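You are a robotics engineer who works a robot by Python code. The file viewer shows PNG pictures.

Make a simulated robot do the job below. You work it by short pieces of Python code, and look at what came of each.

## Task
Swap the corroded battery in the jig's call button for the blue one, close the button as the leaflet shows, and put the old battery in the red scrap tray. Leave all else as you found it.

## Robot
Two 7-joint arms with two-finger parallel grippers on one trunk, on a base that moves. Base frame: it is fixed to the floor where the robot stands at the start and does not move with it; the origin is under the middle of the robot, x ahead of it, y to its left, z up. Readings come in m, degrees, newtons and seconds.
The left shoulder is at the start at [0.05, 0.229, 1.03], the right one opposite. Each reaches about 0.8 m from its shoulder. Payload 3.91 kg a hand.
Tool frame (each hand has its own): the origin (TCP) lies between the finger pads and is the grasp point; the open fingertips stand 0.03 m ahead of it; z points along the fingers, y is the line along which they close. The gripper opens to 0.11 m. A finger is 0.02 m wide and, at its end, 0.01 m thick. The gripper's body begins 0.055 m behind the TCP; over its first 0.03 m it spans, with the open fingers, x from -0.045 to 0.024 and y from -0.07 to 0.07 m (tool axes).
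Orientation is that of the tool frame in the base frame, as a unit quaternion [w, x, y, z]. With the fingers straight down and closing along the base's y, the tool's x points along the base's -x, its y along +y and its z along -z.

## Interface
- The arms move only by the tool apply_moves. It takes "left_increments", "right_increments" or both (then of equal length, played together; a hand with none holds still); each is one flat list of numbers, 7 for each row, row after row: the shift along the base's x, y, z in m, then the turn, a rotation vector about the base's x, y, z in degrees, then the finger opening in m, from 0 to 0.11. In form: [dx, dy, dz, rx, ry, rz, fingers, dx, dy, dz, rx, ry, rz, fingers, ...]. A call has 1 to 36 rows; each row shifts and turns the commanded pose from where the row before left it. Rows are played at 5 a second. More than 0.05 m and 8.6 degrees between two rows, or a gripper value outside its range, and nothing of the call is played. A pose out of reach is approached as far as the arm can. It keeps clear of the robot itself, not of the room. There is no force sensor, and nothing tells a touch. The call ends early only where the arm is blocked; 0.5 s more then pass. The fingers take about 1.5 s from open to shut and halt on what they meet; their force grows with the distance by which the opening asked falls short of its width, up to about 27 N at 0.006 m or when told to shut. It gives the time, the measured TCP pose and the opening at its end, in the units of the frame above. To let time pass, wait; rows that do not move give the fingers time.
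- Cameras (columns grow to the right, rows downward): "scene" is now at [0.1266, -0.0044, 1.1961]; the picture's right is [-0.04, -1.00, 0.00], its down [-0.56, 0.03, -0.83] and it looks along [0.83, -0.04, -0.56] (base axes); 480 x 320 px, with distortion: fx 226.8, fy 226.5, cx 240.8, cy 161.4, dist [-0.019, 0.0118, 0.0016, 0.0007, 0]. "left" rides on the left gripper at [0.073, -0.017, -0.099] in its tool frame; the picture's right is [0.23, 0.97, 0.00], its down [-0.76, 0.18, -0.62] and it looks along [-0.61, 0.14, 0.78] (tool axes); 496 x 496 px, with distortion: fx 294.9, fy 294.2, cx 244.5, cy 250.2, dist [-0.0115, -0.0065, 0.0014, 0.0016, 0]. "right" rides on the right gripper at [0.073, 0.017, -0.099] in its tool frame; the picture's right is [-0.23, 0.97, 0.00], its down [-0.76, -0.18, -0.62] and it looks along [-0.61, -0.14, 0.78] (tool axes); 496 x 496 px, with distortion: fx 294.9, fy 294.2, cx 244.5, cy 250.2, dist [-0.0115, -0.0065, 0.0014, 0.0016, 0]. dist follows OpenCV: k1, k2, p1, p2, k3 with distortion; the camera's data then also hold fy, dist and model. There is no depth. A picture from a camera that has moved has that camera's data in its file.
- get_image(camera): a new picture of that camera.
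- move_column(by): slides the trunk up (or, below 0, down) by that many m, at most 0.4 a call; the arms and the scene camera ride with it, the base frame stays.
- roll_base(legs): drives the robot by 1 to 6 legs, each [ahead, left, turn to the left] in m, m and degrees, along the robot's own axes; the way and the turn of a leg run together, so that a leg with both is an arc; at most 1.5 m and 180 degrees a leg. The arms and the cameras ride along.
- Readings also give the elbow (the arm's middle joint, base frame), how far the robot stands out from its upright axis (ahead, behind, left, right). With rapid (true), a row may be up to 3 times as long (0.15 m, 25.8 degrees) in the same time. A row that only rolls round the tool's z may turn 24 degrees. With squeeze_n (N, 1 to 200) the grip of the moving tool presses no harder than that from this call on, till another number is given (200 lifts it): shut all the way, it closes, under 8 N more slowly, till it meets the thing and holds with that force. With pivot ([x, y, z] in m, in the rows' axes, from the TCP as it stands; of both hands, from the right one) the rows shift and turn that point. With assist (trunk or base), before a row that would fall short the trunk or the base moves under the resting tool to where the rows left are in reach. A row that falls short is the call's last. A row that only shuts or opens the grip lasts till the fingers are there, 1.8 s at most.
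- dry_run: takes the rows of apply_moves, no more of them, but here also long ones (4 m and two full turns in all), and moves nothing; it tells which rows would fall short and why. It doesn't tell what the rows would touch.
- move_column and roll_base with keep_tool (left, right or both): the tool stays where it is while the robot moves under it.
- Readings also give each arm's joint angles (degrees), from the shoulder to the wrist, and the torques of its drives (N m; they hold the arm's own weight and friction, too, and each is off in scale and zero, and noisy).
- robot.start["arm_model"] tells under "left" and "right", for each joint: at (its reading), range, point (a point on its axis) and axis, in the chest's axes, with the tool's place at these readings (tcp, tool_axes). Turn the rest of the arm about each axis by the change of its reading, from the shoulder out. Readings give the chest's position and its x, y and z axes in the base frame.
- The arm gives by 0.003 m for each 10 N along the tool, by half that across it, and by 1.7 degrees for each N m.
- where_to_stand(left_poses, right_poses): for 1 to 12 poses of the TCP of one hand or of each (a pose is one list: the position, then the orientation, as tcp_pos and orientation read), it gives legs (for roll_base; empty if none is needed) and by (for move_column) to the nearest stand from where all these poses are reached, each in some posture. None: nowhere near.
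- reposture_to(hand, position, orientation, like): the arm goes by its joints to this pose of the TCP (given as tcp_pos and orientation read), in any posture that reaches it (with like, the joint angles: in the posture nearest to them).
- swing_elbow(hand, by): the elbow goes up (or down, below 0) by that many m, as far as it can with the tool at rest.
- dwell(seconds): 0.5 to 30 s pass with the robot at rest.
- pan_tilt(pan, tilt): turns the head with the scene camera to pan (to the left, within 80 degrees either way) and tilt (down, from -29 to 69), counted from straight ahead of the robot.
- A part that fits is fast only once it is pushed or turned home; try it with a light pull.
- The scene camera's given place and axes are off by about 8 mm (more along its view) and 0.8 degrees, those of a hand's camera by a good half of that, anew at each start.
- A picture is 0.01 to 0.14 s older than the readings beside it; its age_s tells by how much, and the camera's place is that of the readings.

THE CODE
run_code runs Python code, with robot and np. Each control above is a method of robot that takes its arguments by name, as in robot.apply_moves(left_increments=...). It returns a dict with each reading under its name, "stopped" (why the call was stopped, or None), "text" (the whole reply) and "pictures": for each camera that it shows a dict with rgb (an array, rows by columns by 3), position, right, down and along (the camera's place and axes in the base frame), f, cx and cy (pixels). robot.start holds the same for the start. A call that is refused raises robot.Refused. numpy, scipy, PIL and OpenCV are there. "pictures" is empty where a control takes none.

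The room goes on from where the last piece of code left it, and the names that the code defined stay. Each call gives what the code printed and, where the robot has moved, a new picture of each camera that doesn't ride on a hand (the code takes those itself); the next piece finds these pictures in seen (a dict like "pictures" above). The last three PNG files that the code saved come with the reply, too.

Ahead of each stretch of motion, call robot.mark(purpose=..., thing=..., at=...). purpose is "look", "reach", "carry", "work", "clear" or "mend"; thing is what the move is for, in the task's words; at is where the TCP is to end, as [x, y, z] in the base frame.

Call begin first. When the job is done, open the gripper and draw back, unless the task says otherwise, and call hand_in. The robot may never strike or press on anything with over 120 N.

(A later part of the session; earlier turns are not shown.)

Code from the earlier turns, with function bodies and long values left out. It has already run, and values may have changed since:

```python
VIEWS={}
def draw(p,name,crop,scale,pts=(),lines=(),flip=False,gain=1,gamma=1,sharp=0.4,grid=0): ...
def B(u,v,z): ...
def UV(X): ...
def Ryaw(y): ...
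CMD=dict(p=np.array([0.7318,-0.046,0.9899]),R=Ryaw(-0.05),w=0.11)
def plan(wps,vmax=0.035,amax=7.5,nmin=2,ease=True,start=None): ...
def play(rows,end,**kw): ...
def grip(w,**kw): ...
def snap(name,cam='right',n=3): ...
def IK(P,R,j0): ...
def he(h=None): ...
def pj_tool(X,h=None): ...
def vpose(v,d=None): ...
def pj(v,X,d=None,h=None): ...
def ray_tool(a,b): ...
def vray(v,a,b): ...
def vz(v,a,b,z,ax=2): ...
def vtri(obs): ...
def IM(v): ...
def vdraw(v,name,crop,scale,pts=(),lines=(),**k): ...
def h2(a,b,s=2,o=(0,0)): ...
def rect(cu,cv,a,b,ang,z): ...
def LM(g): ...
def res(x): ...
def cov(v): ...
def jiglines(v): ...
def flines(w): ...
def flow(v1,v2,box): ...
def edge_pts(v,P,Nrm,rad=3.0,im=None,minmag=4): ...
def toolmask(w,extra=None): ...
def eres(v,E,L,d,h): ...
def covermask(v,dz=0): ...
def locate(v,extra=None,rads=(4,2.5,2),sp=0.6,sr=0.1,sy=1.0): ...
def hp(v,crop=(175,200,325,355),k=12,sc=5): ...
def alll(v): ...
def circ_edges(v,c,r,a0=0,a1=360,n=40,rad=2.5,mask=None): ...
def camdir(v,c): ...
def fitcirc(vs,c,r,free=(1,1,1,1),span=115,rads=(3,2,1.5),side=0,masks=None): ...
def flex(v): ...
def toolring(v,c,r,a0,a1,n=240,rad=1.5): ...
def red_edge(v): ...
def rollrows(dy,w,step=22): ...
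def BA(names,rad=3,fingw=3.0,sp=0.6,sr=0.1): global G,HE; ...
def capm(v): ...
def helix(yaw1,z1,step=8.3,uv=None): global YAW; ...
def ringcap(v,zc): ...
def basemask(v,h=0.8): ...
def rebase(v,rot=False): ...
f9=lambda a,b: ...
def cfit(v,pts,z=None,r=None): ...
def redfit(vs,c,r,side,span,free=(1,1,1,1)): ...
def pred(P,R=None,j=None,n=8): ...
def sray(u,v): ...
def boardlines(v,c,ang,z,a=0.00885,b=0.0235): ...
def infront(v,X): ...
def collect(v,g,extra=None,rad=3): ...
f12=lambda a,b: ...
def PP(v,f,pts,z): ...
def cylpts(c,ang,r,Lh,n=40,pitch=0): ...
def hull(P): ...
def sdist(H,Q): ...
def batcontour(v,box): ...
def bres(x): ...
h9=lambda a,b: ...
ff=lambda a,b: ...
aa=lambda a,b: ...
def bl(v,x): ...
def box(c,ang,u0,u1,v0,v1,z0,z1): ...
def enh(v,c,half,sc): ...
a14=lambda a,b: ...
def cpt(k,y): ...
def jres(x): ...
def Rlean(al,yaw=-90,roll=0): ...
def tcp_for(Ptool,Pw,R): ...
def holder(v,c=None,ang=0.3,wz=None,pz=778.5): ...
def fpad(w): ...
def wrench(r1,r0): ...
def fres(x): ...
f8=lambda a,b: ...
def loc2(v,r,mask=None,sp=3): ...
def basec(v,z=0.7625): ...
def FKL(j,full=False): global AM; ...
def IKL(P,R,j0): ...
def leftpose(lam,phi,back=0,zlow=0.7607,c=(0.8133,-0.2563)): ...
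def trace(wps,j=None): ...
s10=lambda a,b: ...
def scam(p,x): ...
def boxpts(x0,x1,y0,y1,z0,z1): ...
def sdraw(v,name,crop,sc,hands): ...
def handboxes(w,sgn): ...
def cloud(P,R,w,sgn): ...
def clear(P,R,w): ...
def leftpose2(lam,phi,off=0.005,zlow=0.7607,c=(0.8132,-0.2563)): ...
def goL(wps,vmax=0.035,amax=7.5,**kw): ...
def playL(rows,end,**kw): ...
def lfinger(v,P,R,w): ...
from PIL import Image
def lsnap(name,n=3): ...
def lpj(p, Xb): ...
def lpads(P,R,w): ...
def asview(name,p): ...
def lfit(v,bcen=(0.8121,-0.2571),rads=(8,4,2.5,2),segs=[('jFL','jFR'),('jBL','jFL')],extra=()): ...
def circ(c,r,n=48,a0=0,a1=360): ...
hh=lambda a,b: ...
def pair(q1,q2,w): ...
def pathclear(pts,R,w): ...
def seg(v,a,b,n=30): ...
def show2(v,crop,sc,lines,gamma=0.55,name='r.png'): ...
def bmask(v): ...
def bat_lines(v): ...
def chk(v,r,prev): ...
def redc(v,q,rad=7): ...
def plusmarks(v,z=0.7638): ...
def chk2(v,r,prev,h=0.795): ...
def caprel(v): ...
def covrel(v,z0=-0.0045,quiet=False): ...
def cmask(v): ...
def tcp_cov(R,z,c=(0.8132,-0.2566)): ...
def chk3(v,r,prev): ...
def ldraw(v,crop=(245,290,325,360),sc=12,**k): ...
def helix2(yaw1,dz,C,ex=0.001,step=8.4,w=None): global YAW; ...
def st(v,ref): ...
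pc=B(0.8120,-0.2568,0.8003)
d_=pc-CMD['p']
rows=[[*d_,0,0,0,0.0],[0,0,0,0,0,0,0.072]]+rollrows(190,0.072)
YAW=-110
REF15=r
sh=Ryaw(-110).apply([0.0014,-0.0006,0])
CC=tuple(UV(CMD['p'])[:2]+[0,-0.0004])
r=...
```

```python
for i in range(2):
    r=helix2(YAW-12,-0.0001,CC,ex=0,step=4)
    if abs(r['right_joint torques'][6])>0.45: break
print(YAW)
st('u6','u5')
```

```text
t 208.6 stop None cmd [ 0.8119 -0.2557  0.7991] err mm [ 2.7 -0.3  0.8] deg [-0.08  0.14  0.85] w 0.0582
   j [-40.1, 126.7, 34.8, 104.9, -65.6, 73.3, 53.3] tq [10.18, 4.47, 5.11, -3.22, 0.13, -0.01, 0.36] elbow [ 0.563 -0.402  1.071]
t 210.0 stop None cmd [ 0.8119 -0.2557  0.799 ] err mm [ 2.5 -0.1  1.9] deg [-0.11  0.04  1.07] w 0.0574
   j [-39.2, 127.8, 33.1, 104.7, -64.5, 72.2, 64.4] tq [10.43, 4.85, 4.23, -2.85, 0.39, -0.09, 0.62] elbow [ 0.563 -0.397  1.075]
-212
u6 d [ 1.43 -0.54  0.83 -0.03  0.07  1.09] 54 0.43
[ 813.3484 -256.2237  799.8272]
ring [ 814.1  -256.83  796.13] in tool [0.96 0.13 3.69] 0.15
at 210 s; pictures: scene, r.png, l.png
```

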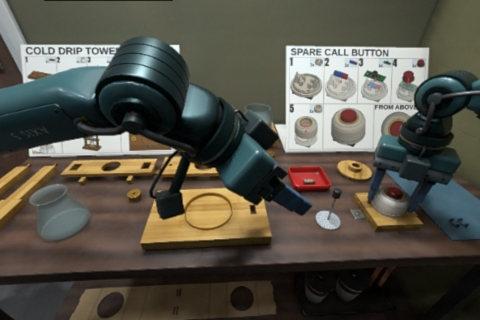

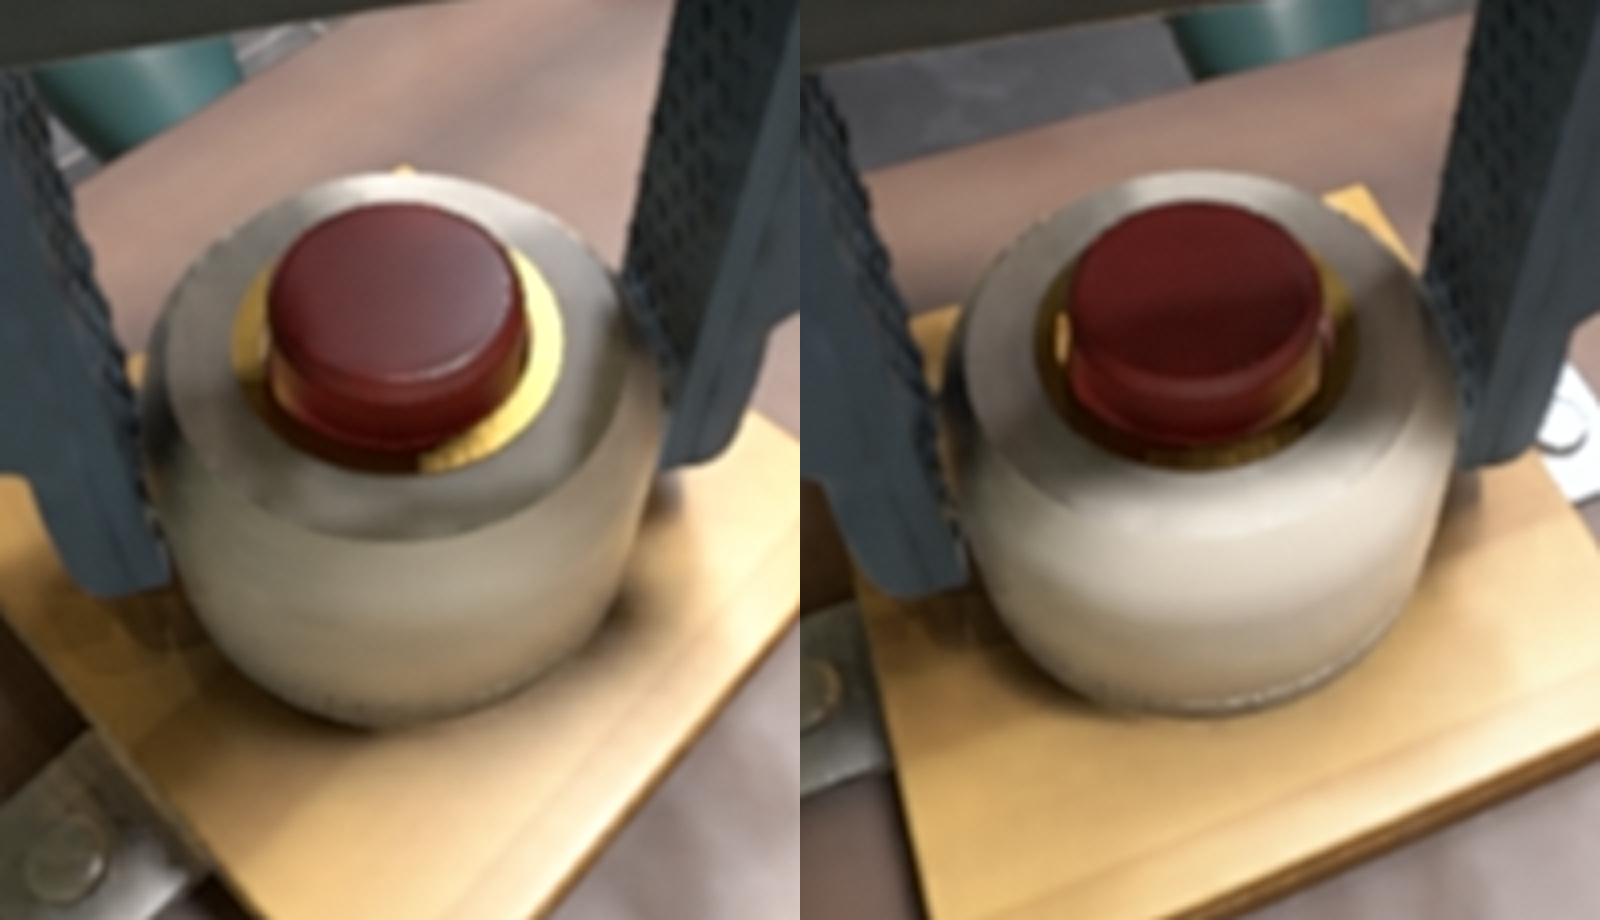

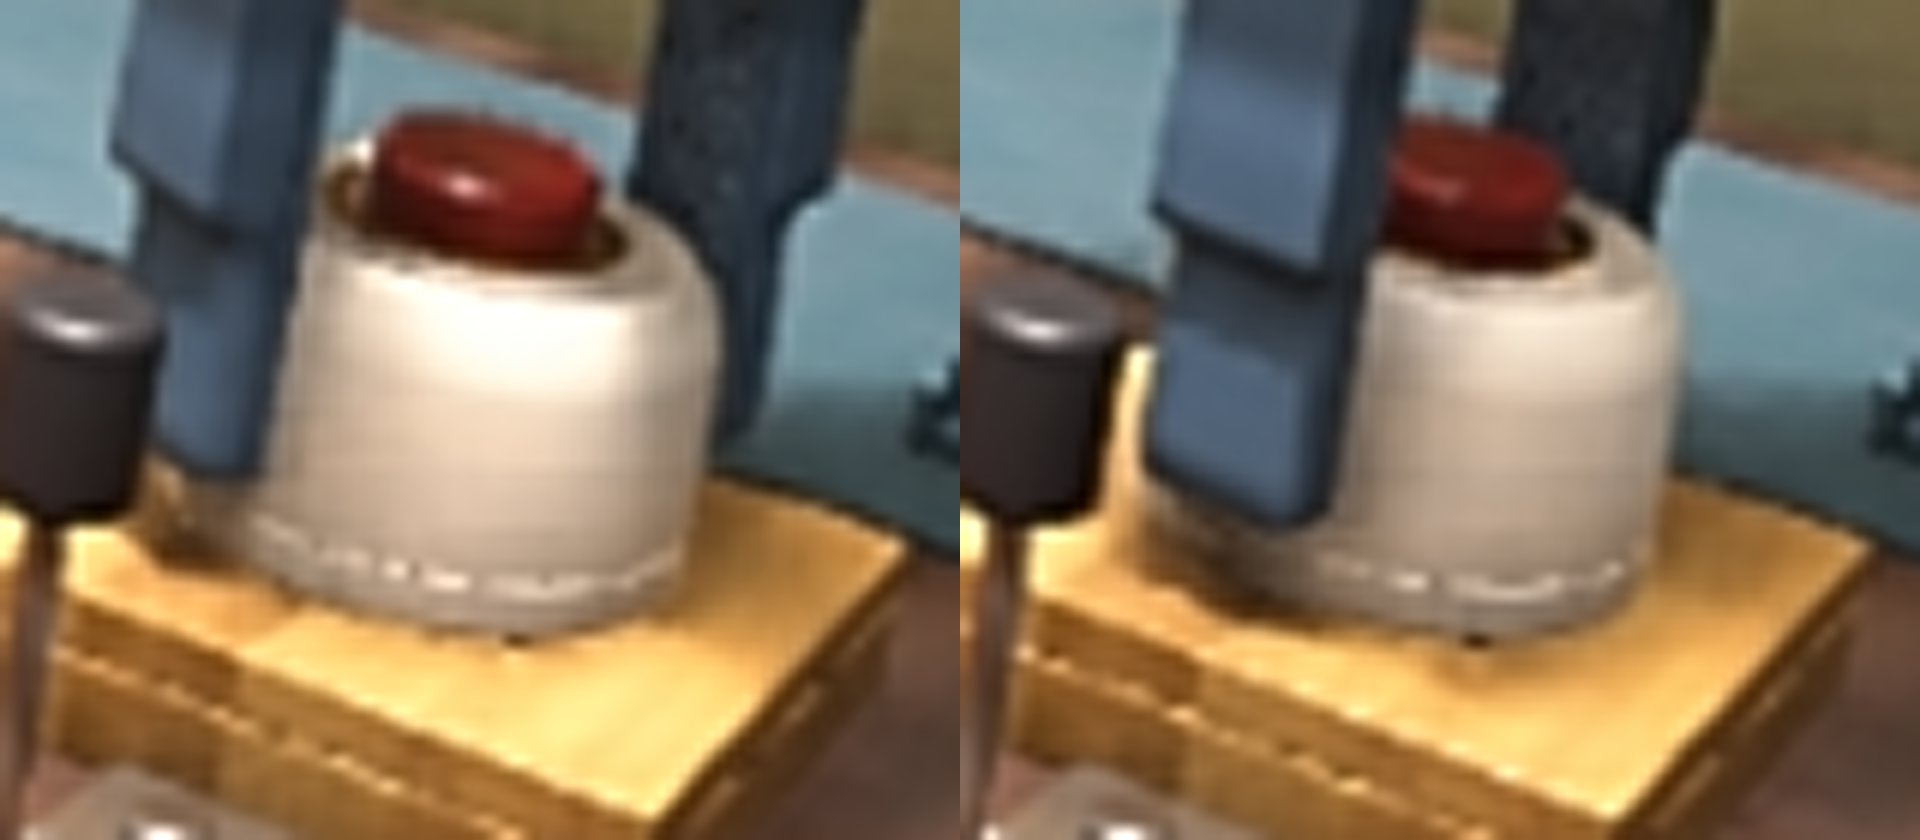

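```python
pend=B(0.775,-0.255,0.90)
robot.mark(purpose='clear',thing='closed call button',at=[float(x) for x in pend])
R1=Ryaw(-211); p1=CMD['p']+[0,0,0.001]
rows,end=plan([(p1+[0,0,0.05],R1,0.078),(pend,R1,0.09)],0.028,start=dict(p=p1,R=R1,w=0.075))
rows=[[0,0,0.001,0,0,1.0,0.0],[0,0,0,0,0,0,0.075]]+rows
print(robot.dry_run(right_increments=[float(x) for row in rows for x in row])['text'])
r=play(rows,end,squeeze_n=200); YAW=-211
snap('z1'); vdraw('z1','r.png',(0,100,496,496),3)
p=lsnap('z1',n=6); draw(dict(rgb=p['rgb'][::-1,::-1]),'l.png',(80,250,380,430),5)
sc=np.mean([robot.get_image(camera='scene')['pictures']['scene']['rgb'].astype(np.float32) for i in range(4)],0)
draw(dict(rgb=sc),'s.png',(270,30,480,260),6)
```

```text
every row is in reach
t 212.5 stop None cmd [ 0.775 -0.255  0.9  ] err mm [ 1.   0.5 -0.1] deg [ 0.    0.   -0.29] w 0.09
   j [-24.0, 125.1, 35.4, 106.6, -57.8, 86.9, 64.7] tq [8.37, 5.47, 4.85, -3.69, -0.11, -0.06, -0.03] elbow [ 0.518 -0.409  1.098]
at 213 s; pictures: scene, r.png, l.png, s.png
```

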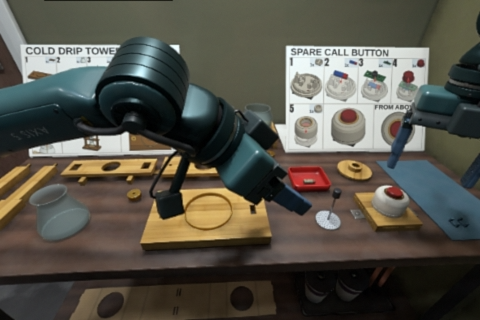

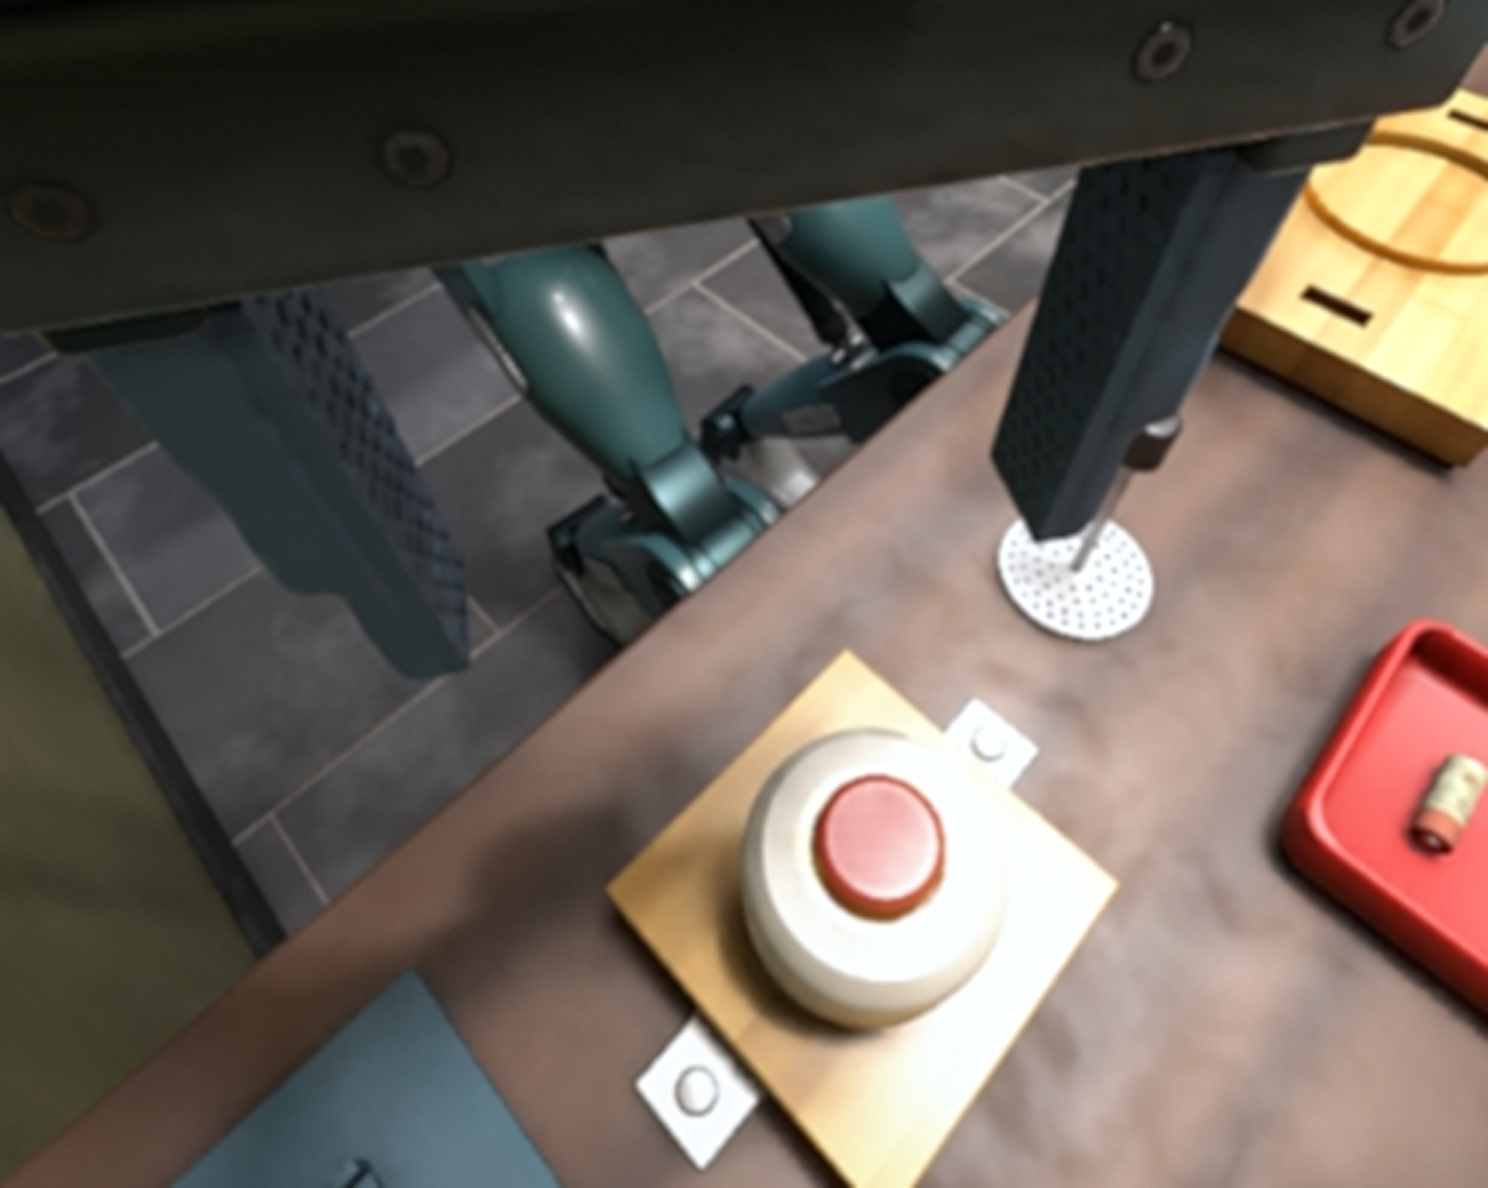

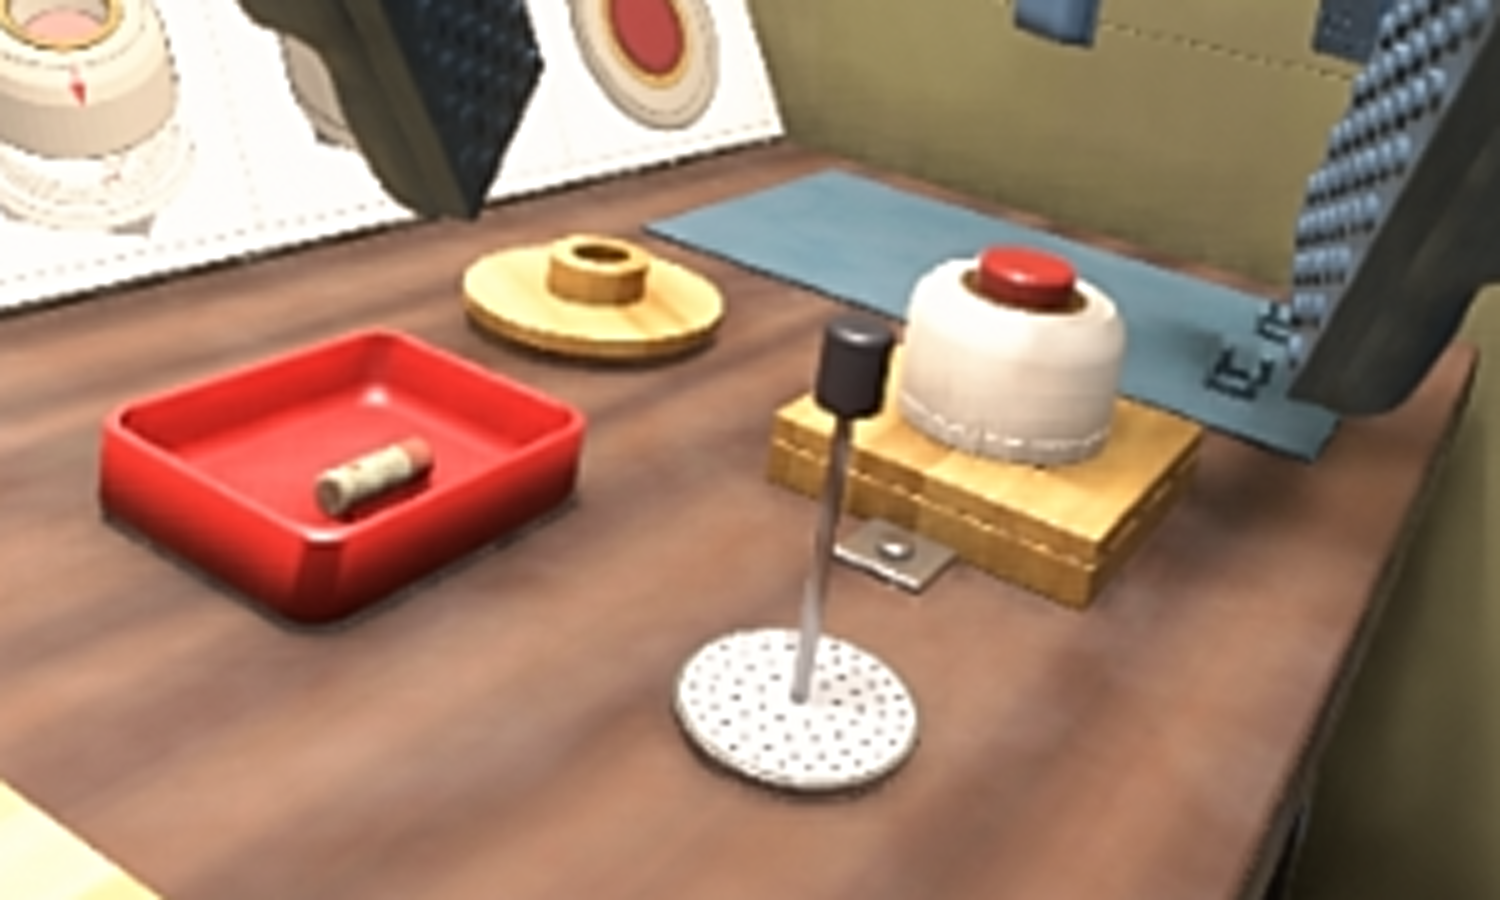

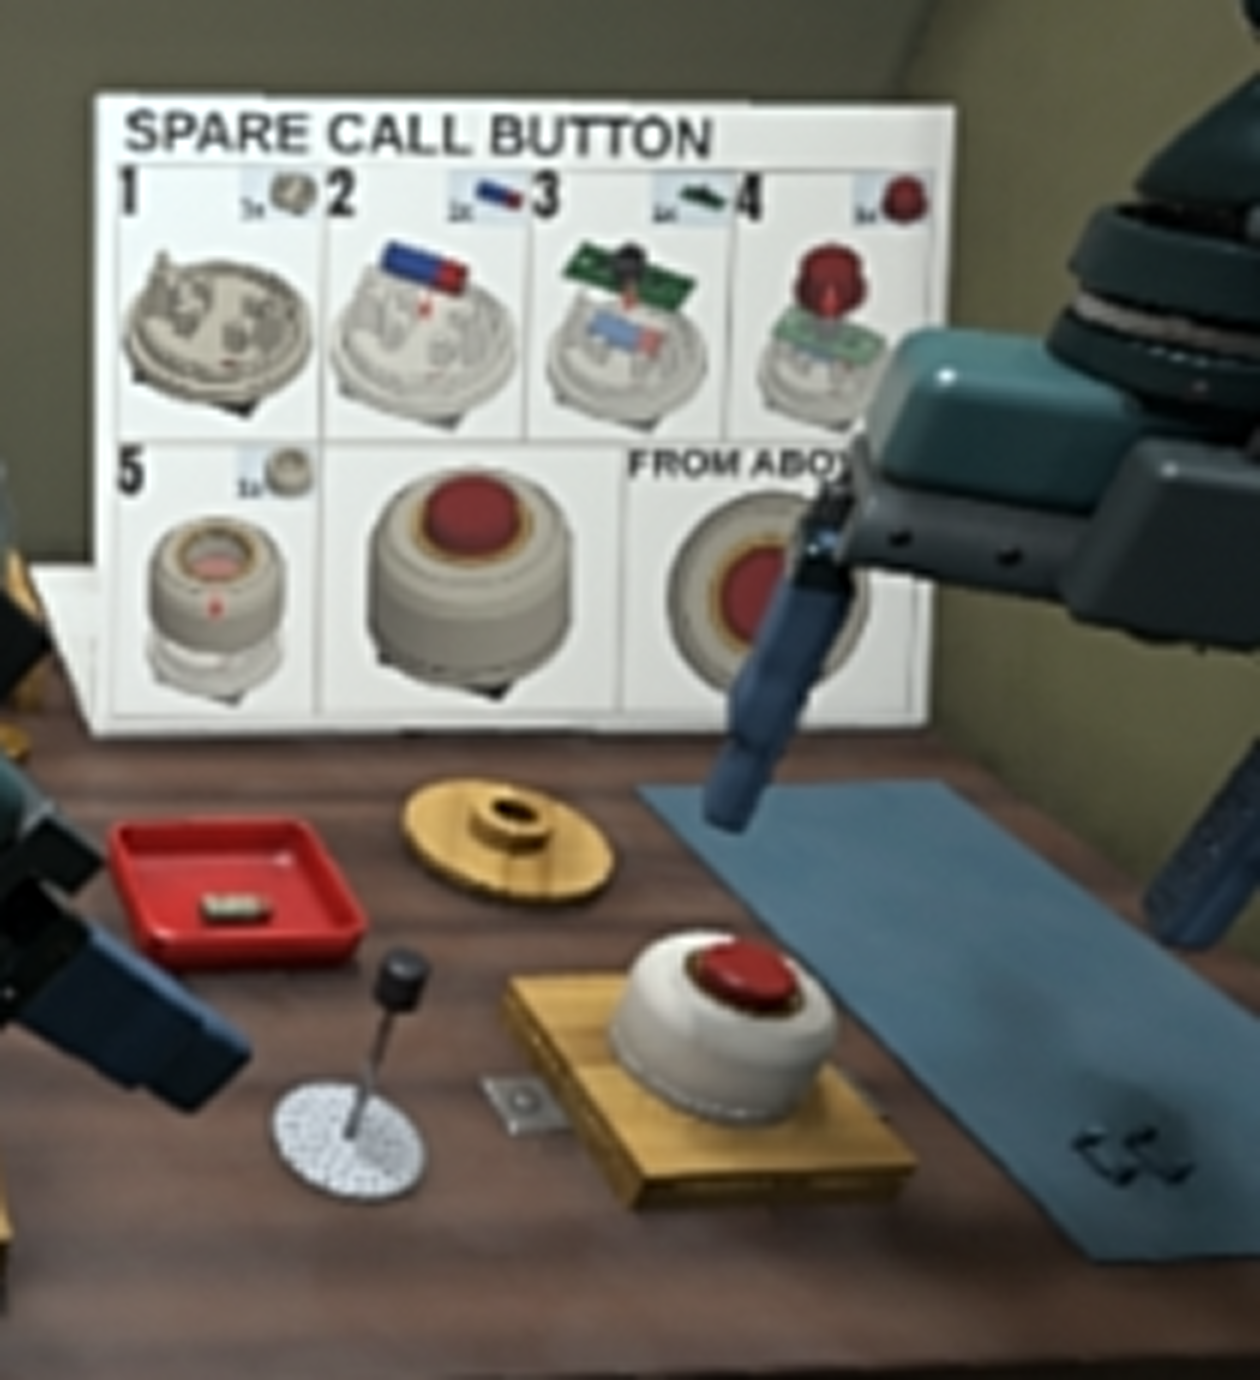

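```python
def ringz(v,c=None):
    x_,e=fitcirc([v],[0.8127,-0.2562,0.795],0.0172,(1,1,1,0),span=100,rads=(4,2.5,1.5),masks={v:np.zeros((496,496),np.uint8)})
    xb,e2=fitcirc([v],[0.8127,-0.2562,0.7575],0.02955,(1,1,0,0),span=45,rads=(4,2.5,1.5),masks={v:np.zeros((496,496),np.uint8)})
    x2,e3=fitcirc([v],[*xb[:2],0.795],0.0172,(0,0,1,0),span=40,rads=(4,2.5,1.5),masks={v:np.zeros((496,496),np.uint8)})
    print(v,'free',(x_*1000).round(1),'base',(xb*1000).round(1),'ring z on base axis',round(x2[2]*1000,2))
for v in['a3','a4','b0','u3','u4','u5','u6']: ringz(v)
for k in VIEWS:
    if k.startswith('s') and k[1:].isdigit(): print(k,np.array(VIEWS[k]['position']).round(4),np.array(VIEWS[k]['along']).round(3))
now=robot.get_image(camera='scene')['pictures']['scene']; print(np.array(now['position']).round(4),np.array(now['along']).round(3))
a=draw(dict(rgb=VIEWS['s2']['rgb']),None,(280,150,480,250),8); b=draw(dict(rgb=sc),None,(280,150,480,250),8)
Image.fromarray(np.vstack([a,b])).save('s.png')
```

```text
a3 free [ 813.  -255.3  794.8   17.2] base [ 812.4 -257.3  757.5   29.6] ring z on base axis 791.23
a4 free [ 812.5 -255.2  794.9   17.2] base [ 811.7 -257.   757.5   29.6] ring z on base axis 791.68
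b0 free [ 811.4 -256.2  797.2   17.2] base [ 812.6 -254.8  757.5   29.6] ring z on base axis 794.25
u3 free [ 812.  -256.2  796.8   17.2] base [ 811.5 -254.6  757.5   29.6] ring z on base axis 795.52
u4 free [ 813.8 -255.8  795.6   17.2] base [ 813.6 -257.5  757.5   29.6] ring z on base axis 792.88
u5 free [ 813.6 -256.6  795.1   17.2] base [ 812.5 -256.1  757.5   29.6] ring z on base axis 793.07
u6 free [ 814.  -256.7  795.8   17.2] base [ 812.9 -255.7  757.5   29.6] ring z on base axis 793.19
s2 [0.4835 0.1526 1.0973] [ 0.824  0.109 -0.557]
s3 [0.4835 0.153  1.0973] [ 0.824  0.109 -0.557]
s4 [0.4834 0.1527 1.098 ] [ 0.824  0.109 -0.556]
s5 [0.4833 0.1528 1.1003] [ 0.824  0.109 -0.556]
s6 [0.4834 0.1527 1.1003] [ 0.824  0.109 -0.556]
s7 [0.4834 0.1527 1.0979] [ 0.824  0.109 -0.556]
s8 [0.4835 0.1527 1.0982] [ 0.824  0.109 -0.557]
s9 [0.4826 0.1529 1.0985] [ 0.824  0.109 -0.556]
s10 [0.4835 0.1527 1.0982] [ 0.824  0.109 -0.557]
s11 [0.4835 0.1527 1.0982] [ 0.824  0.109 -0.557]
s12 [0.4835 0.1527 1.0986] [ 0.824  0.109 -0.557]
[0.4834 0.1527 1.0981] [ 0.824  0.109 -0.556]
at 213 s; pictures: s.png
```

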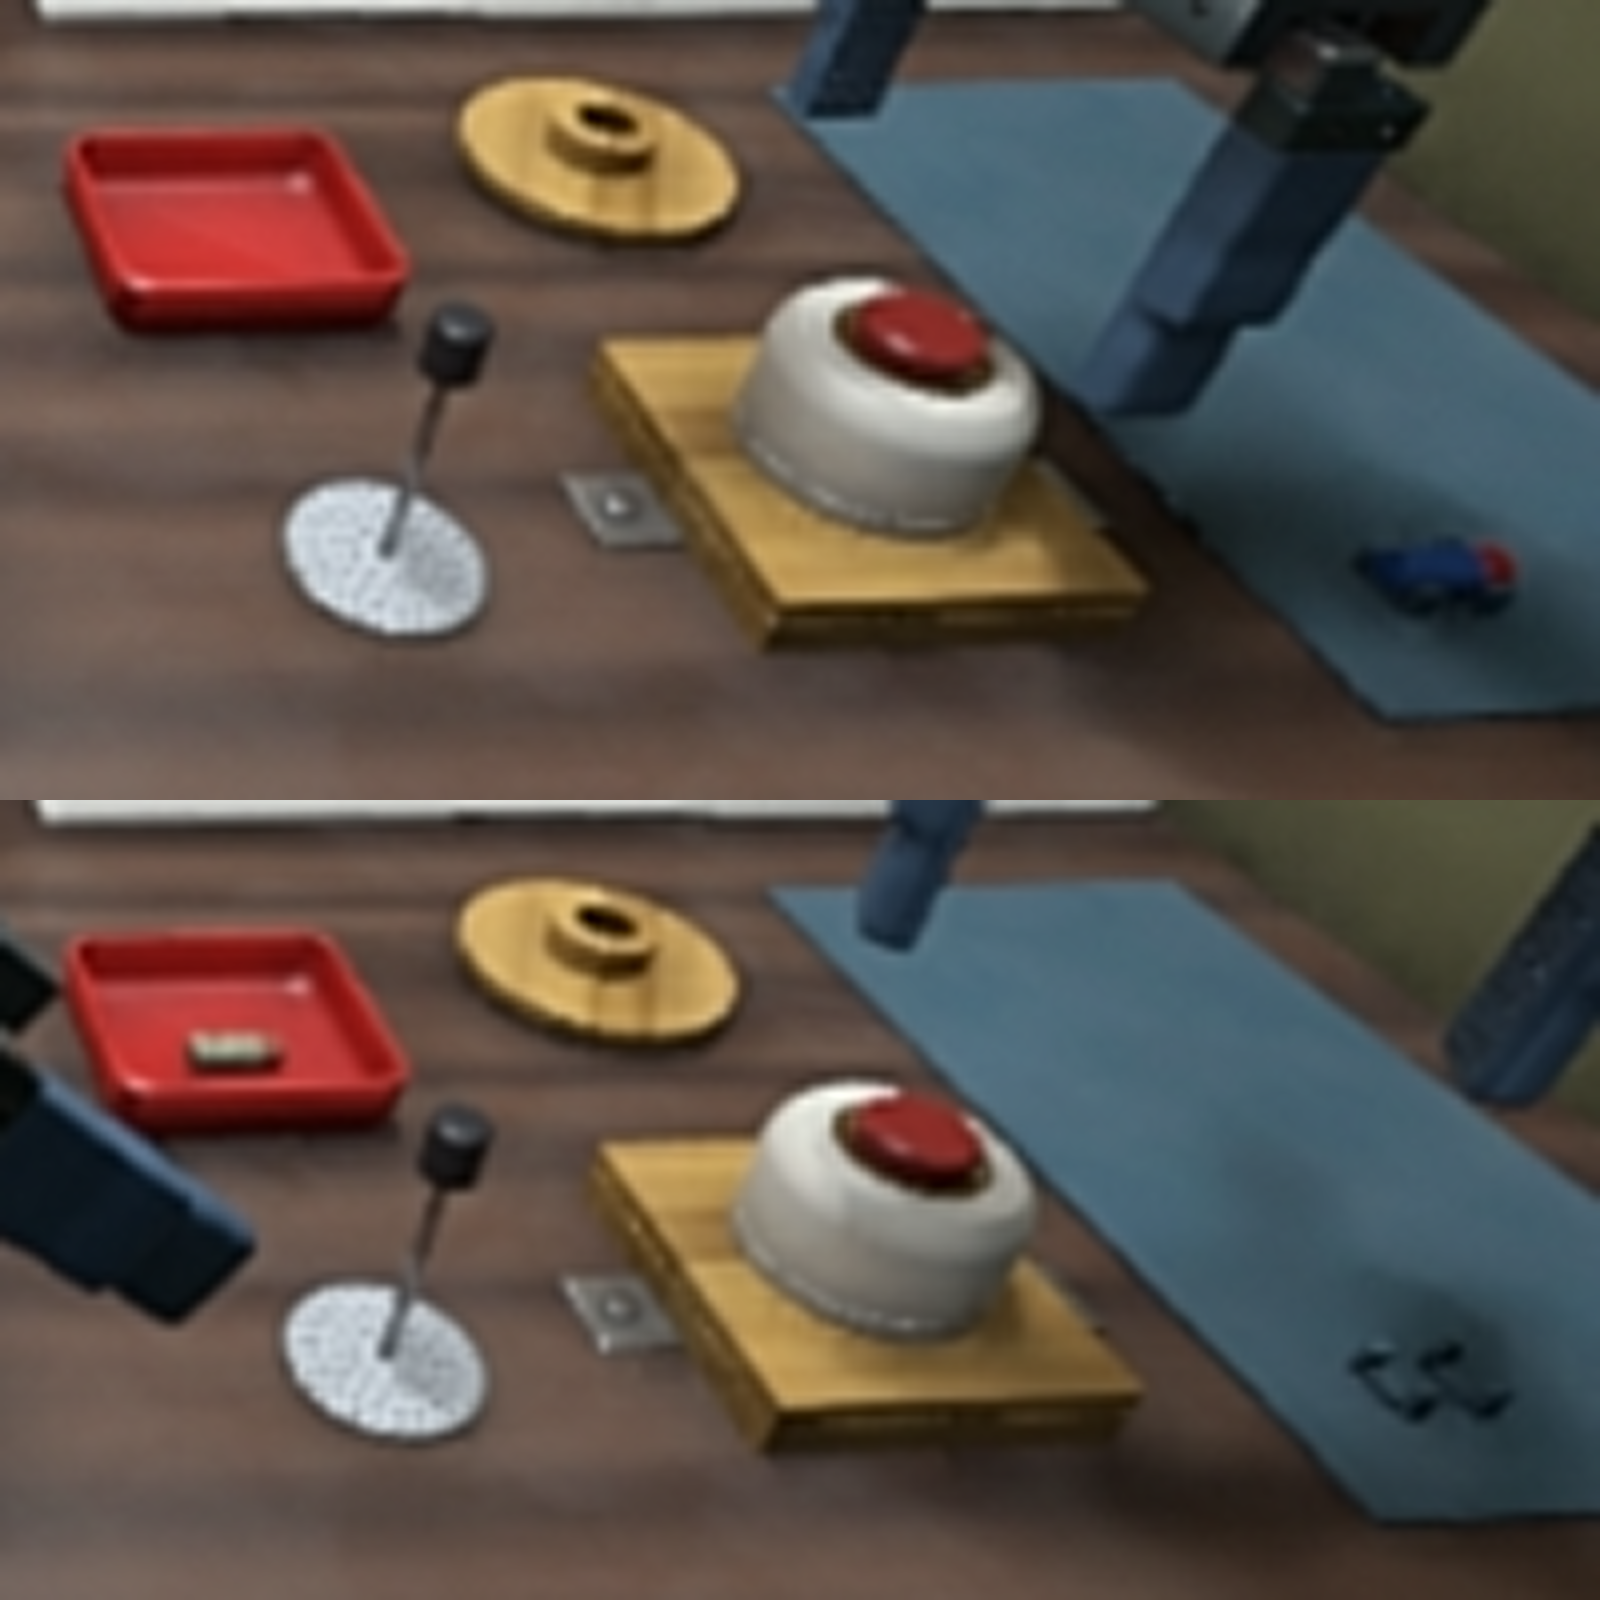

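Request:
hand_in()

```text
Handed in.
```

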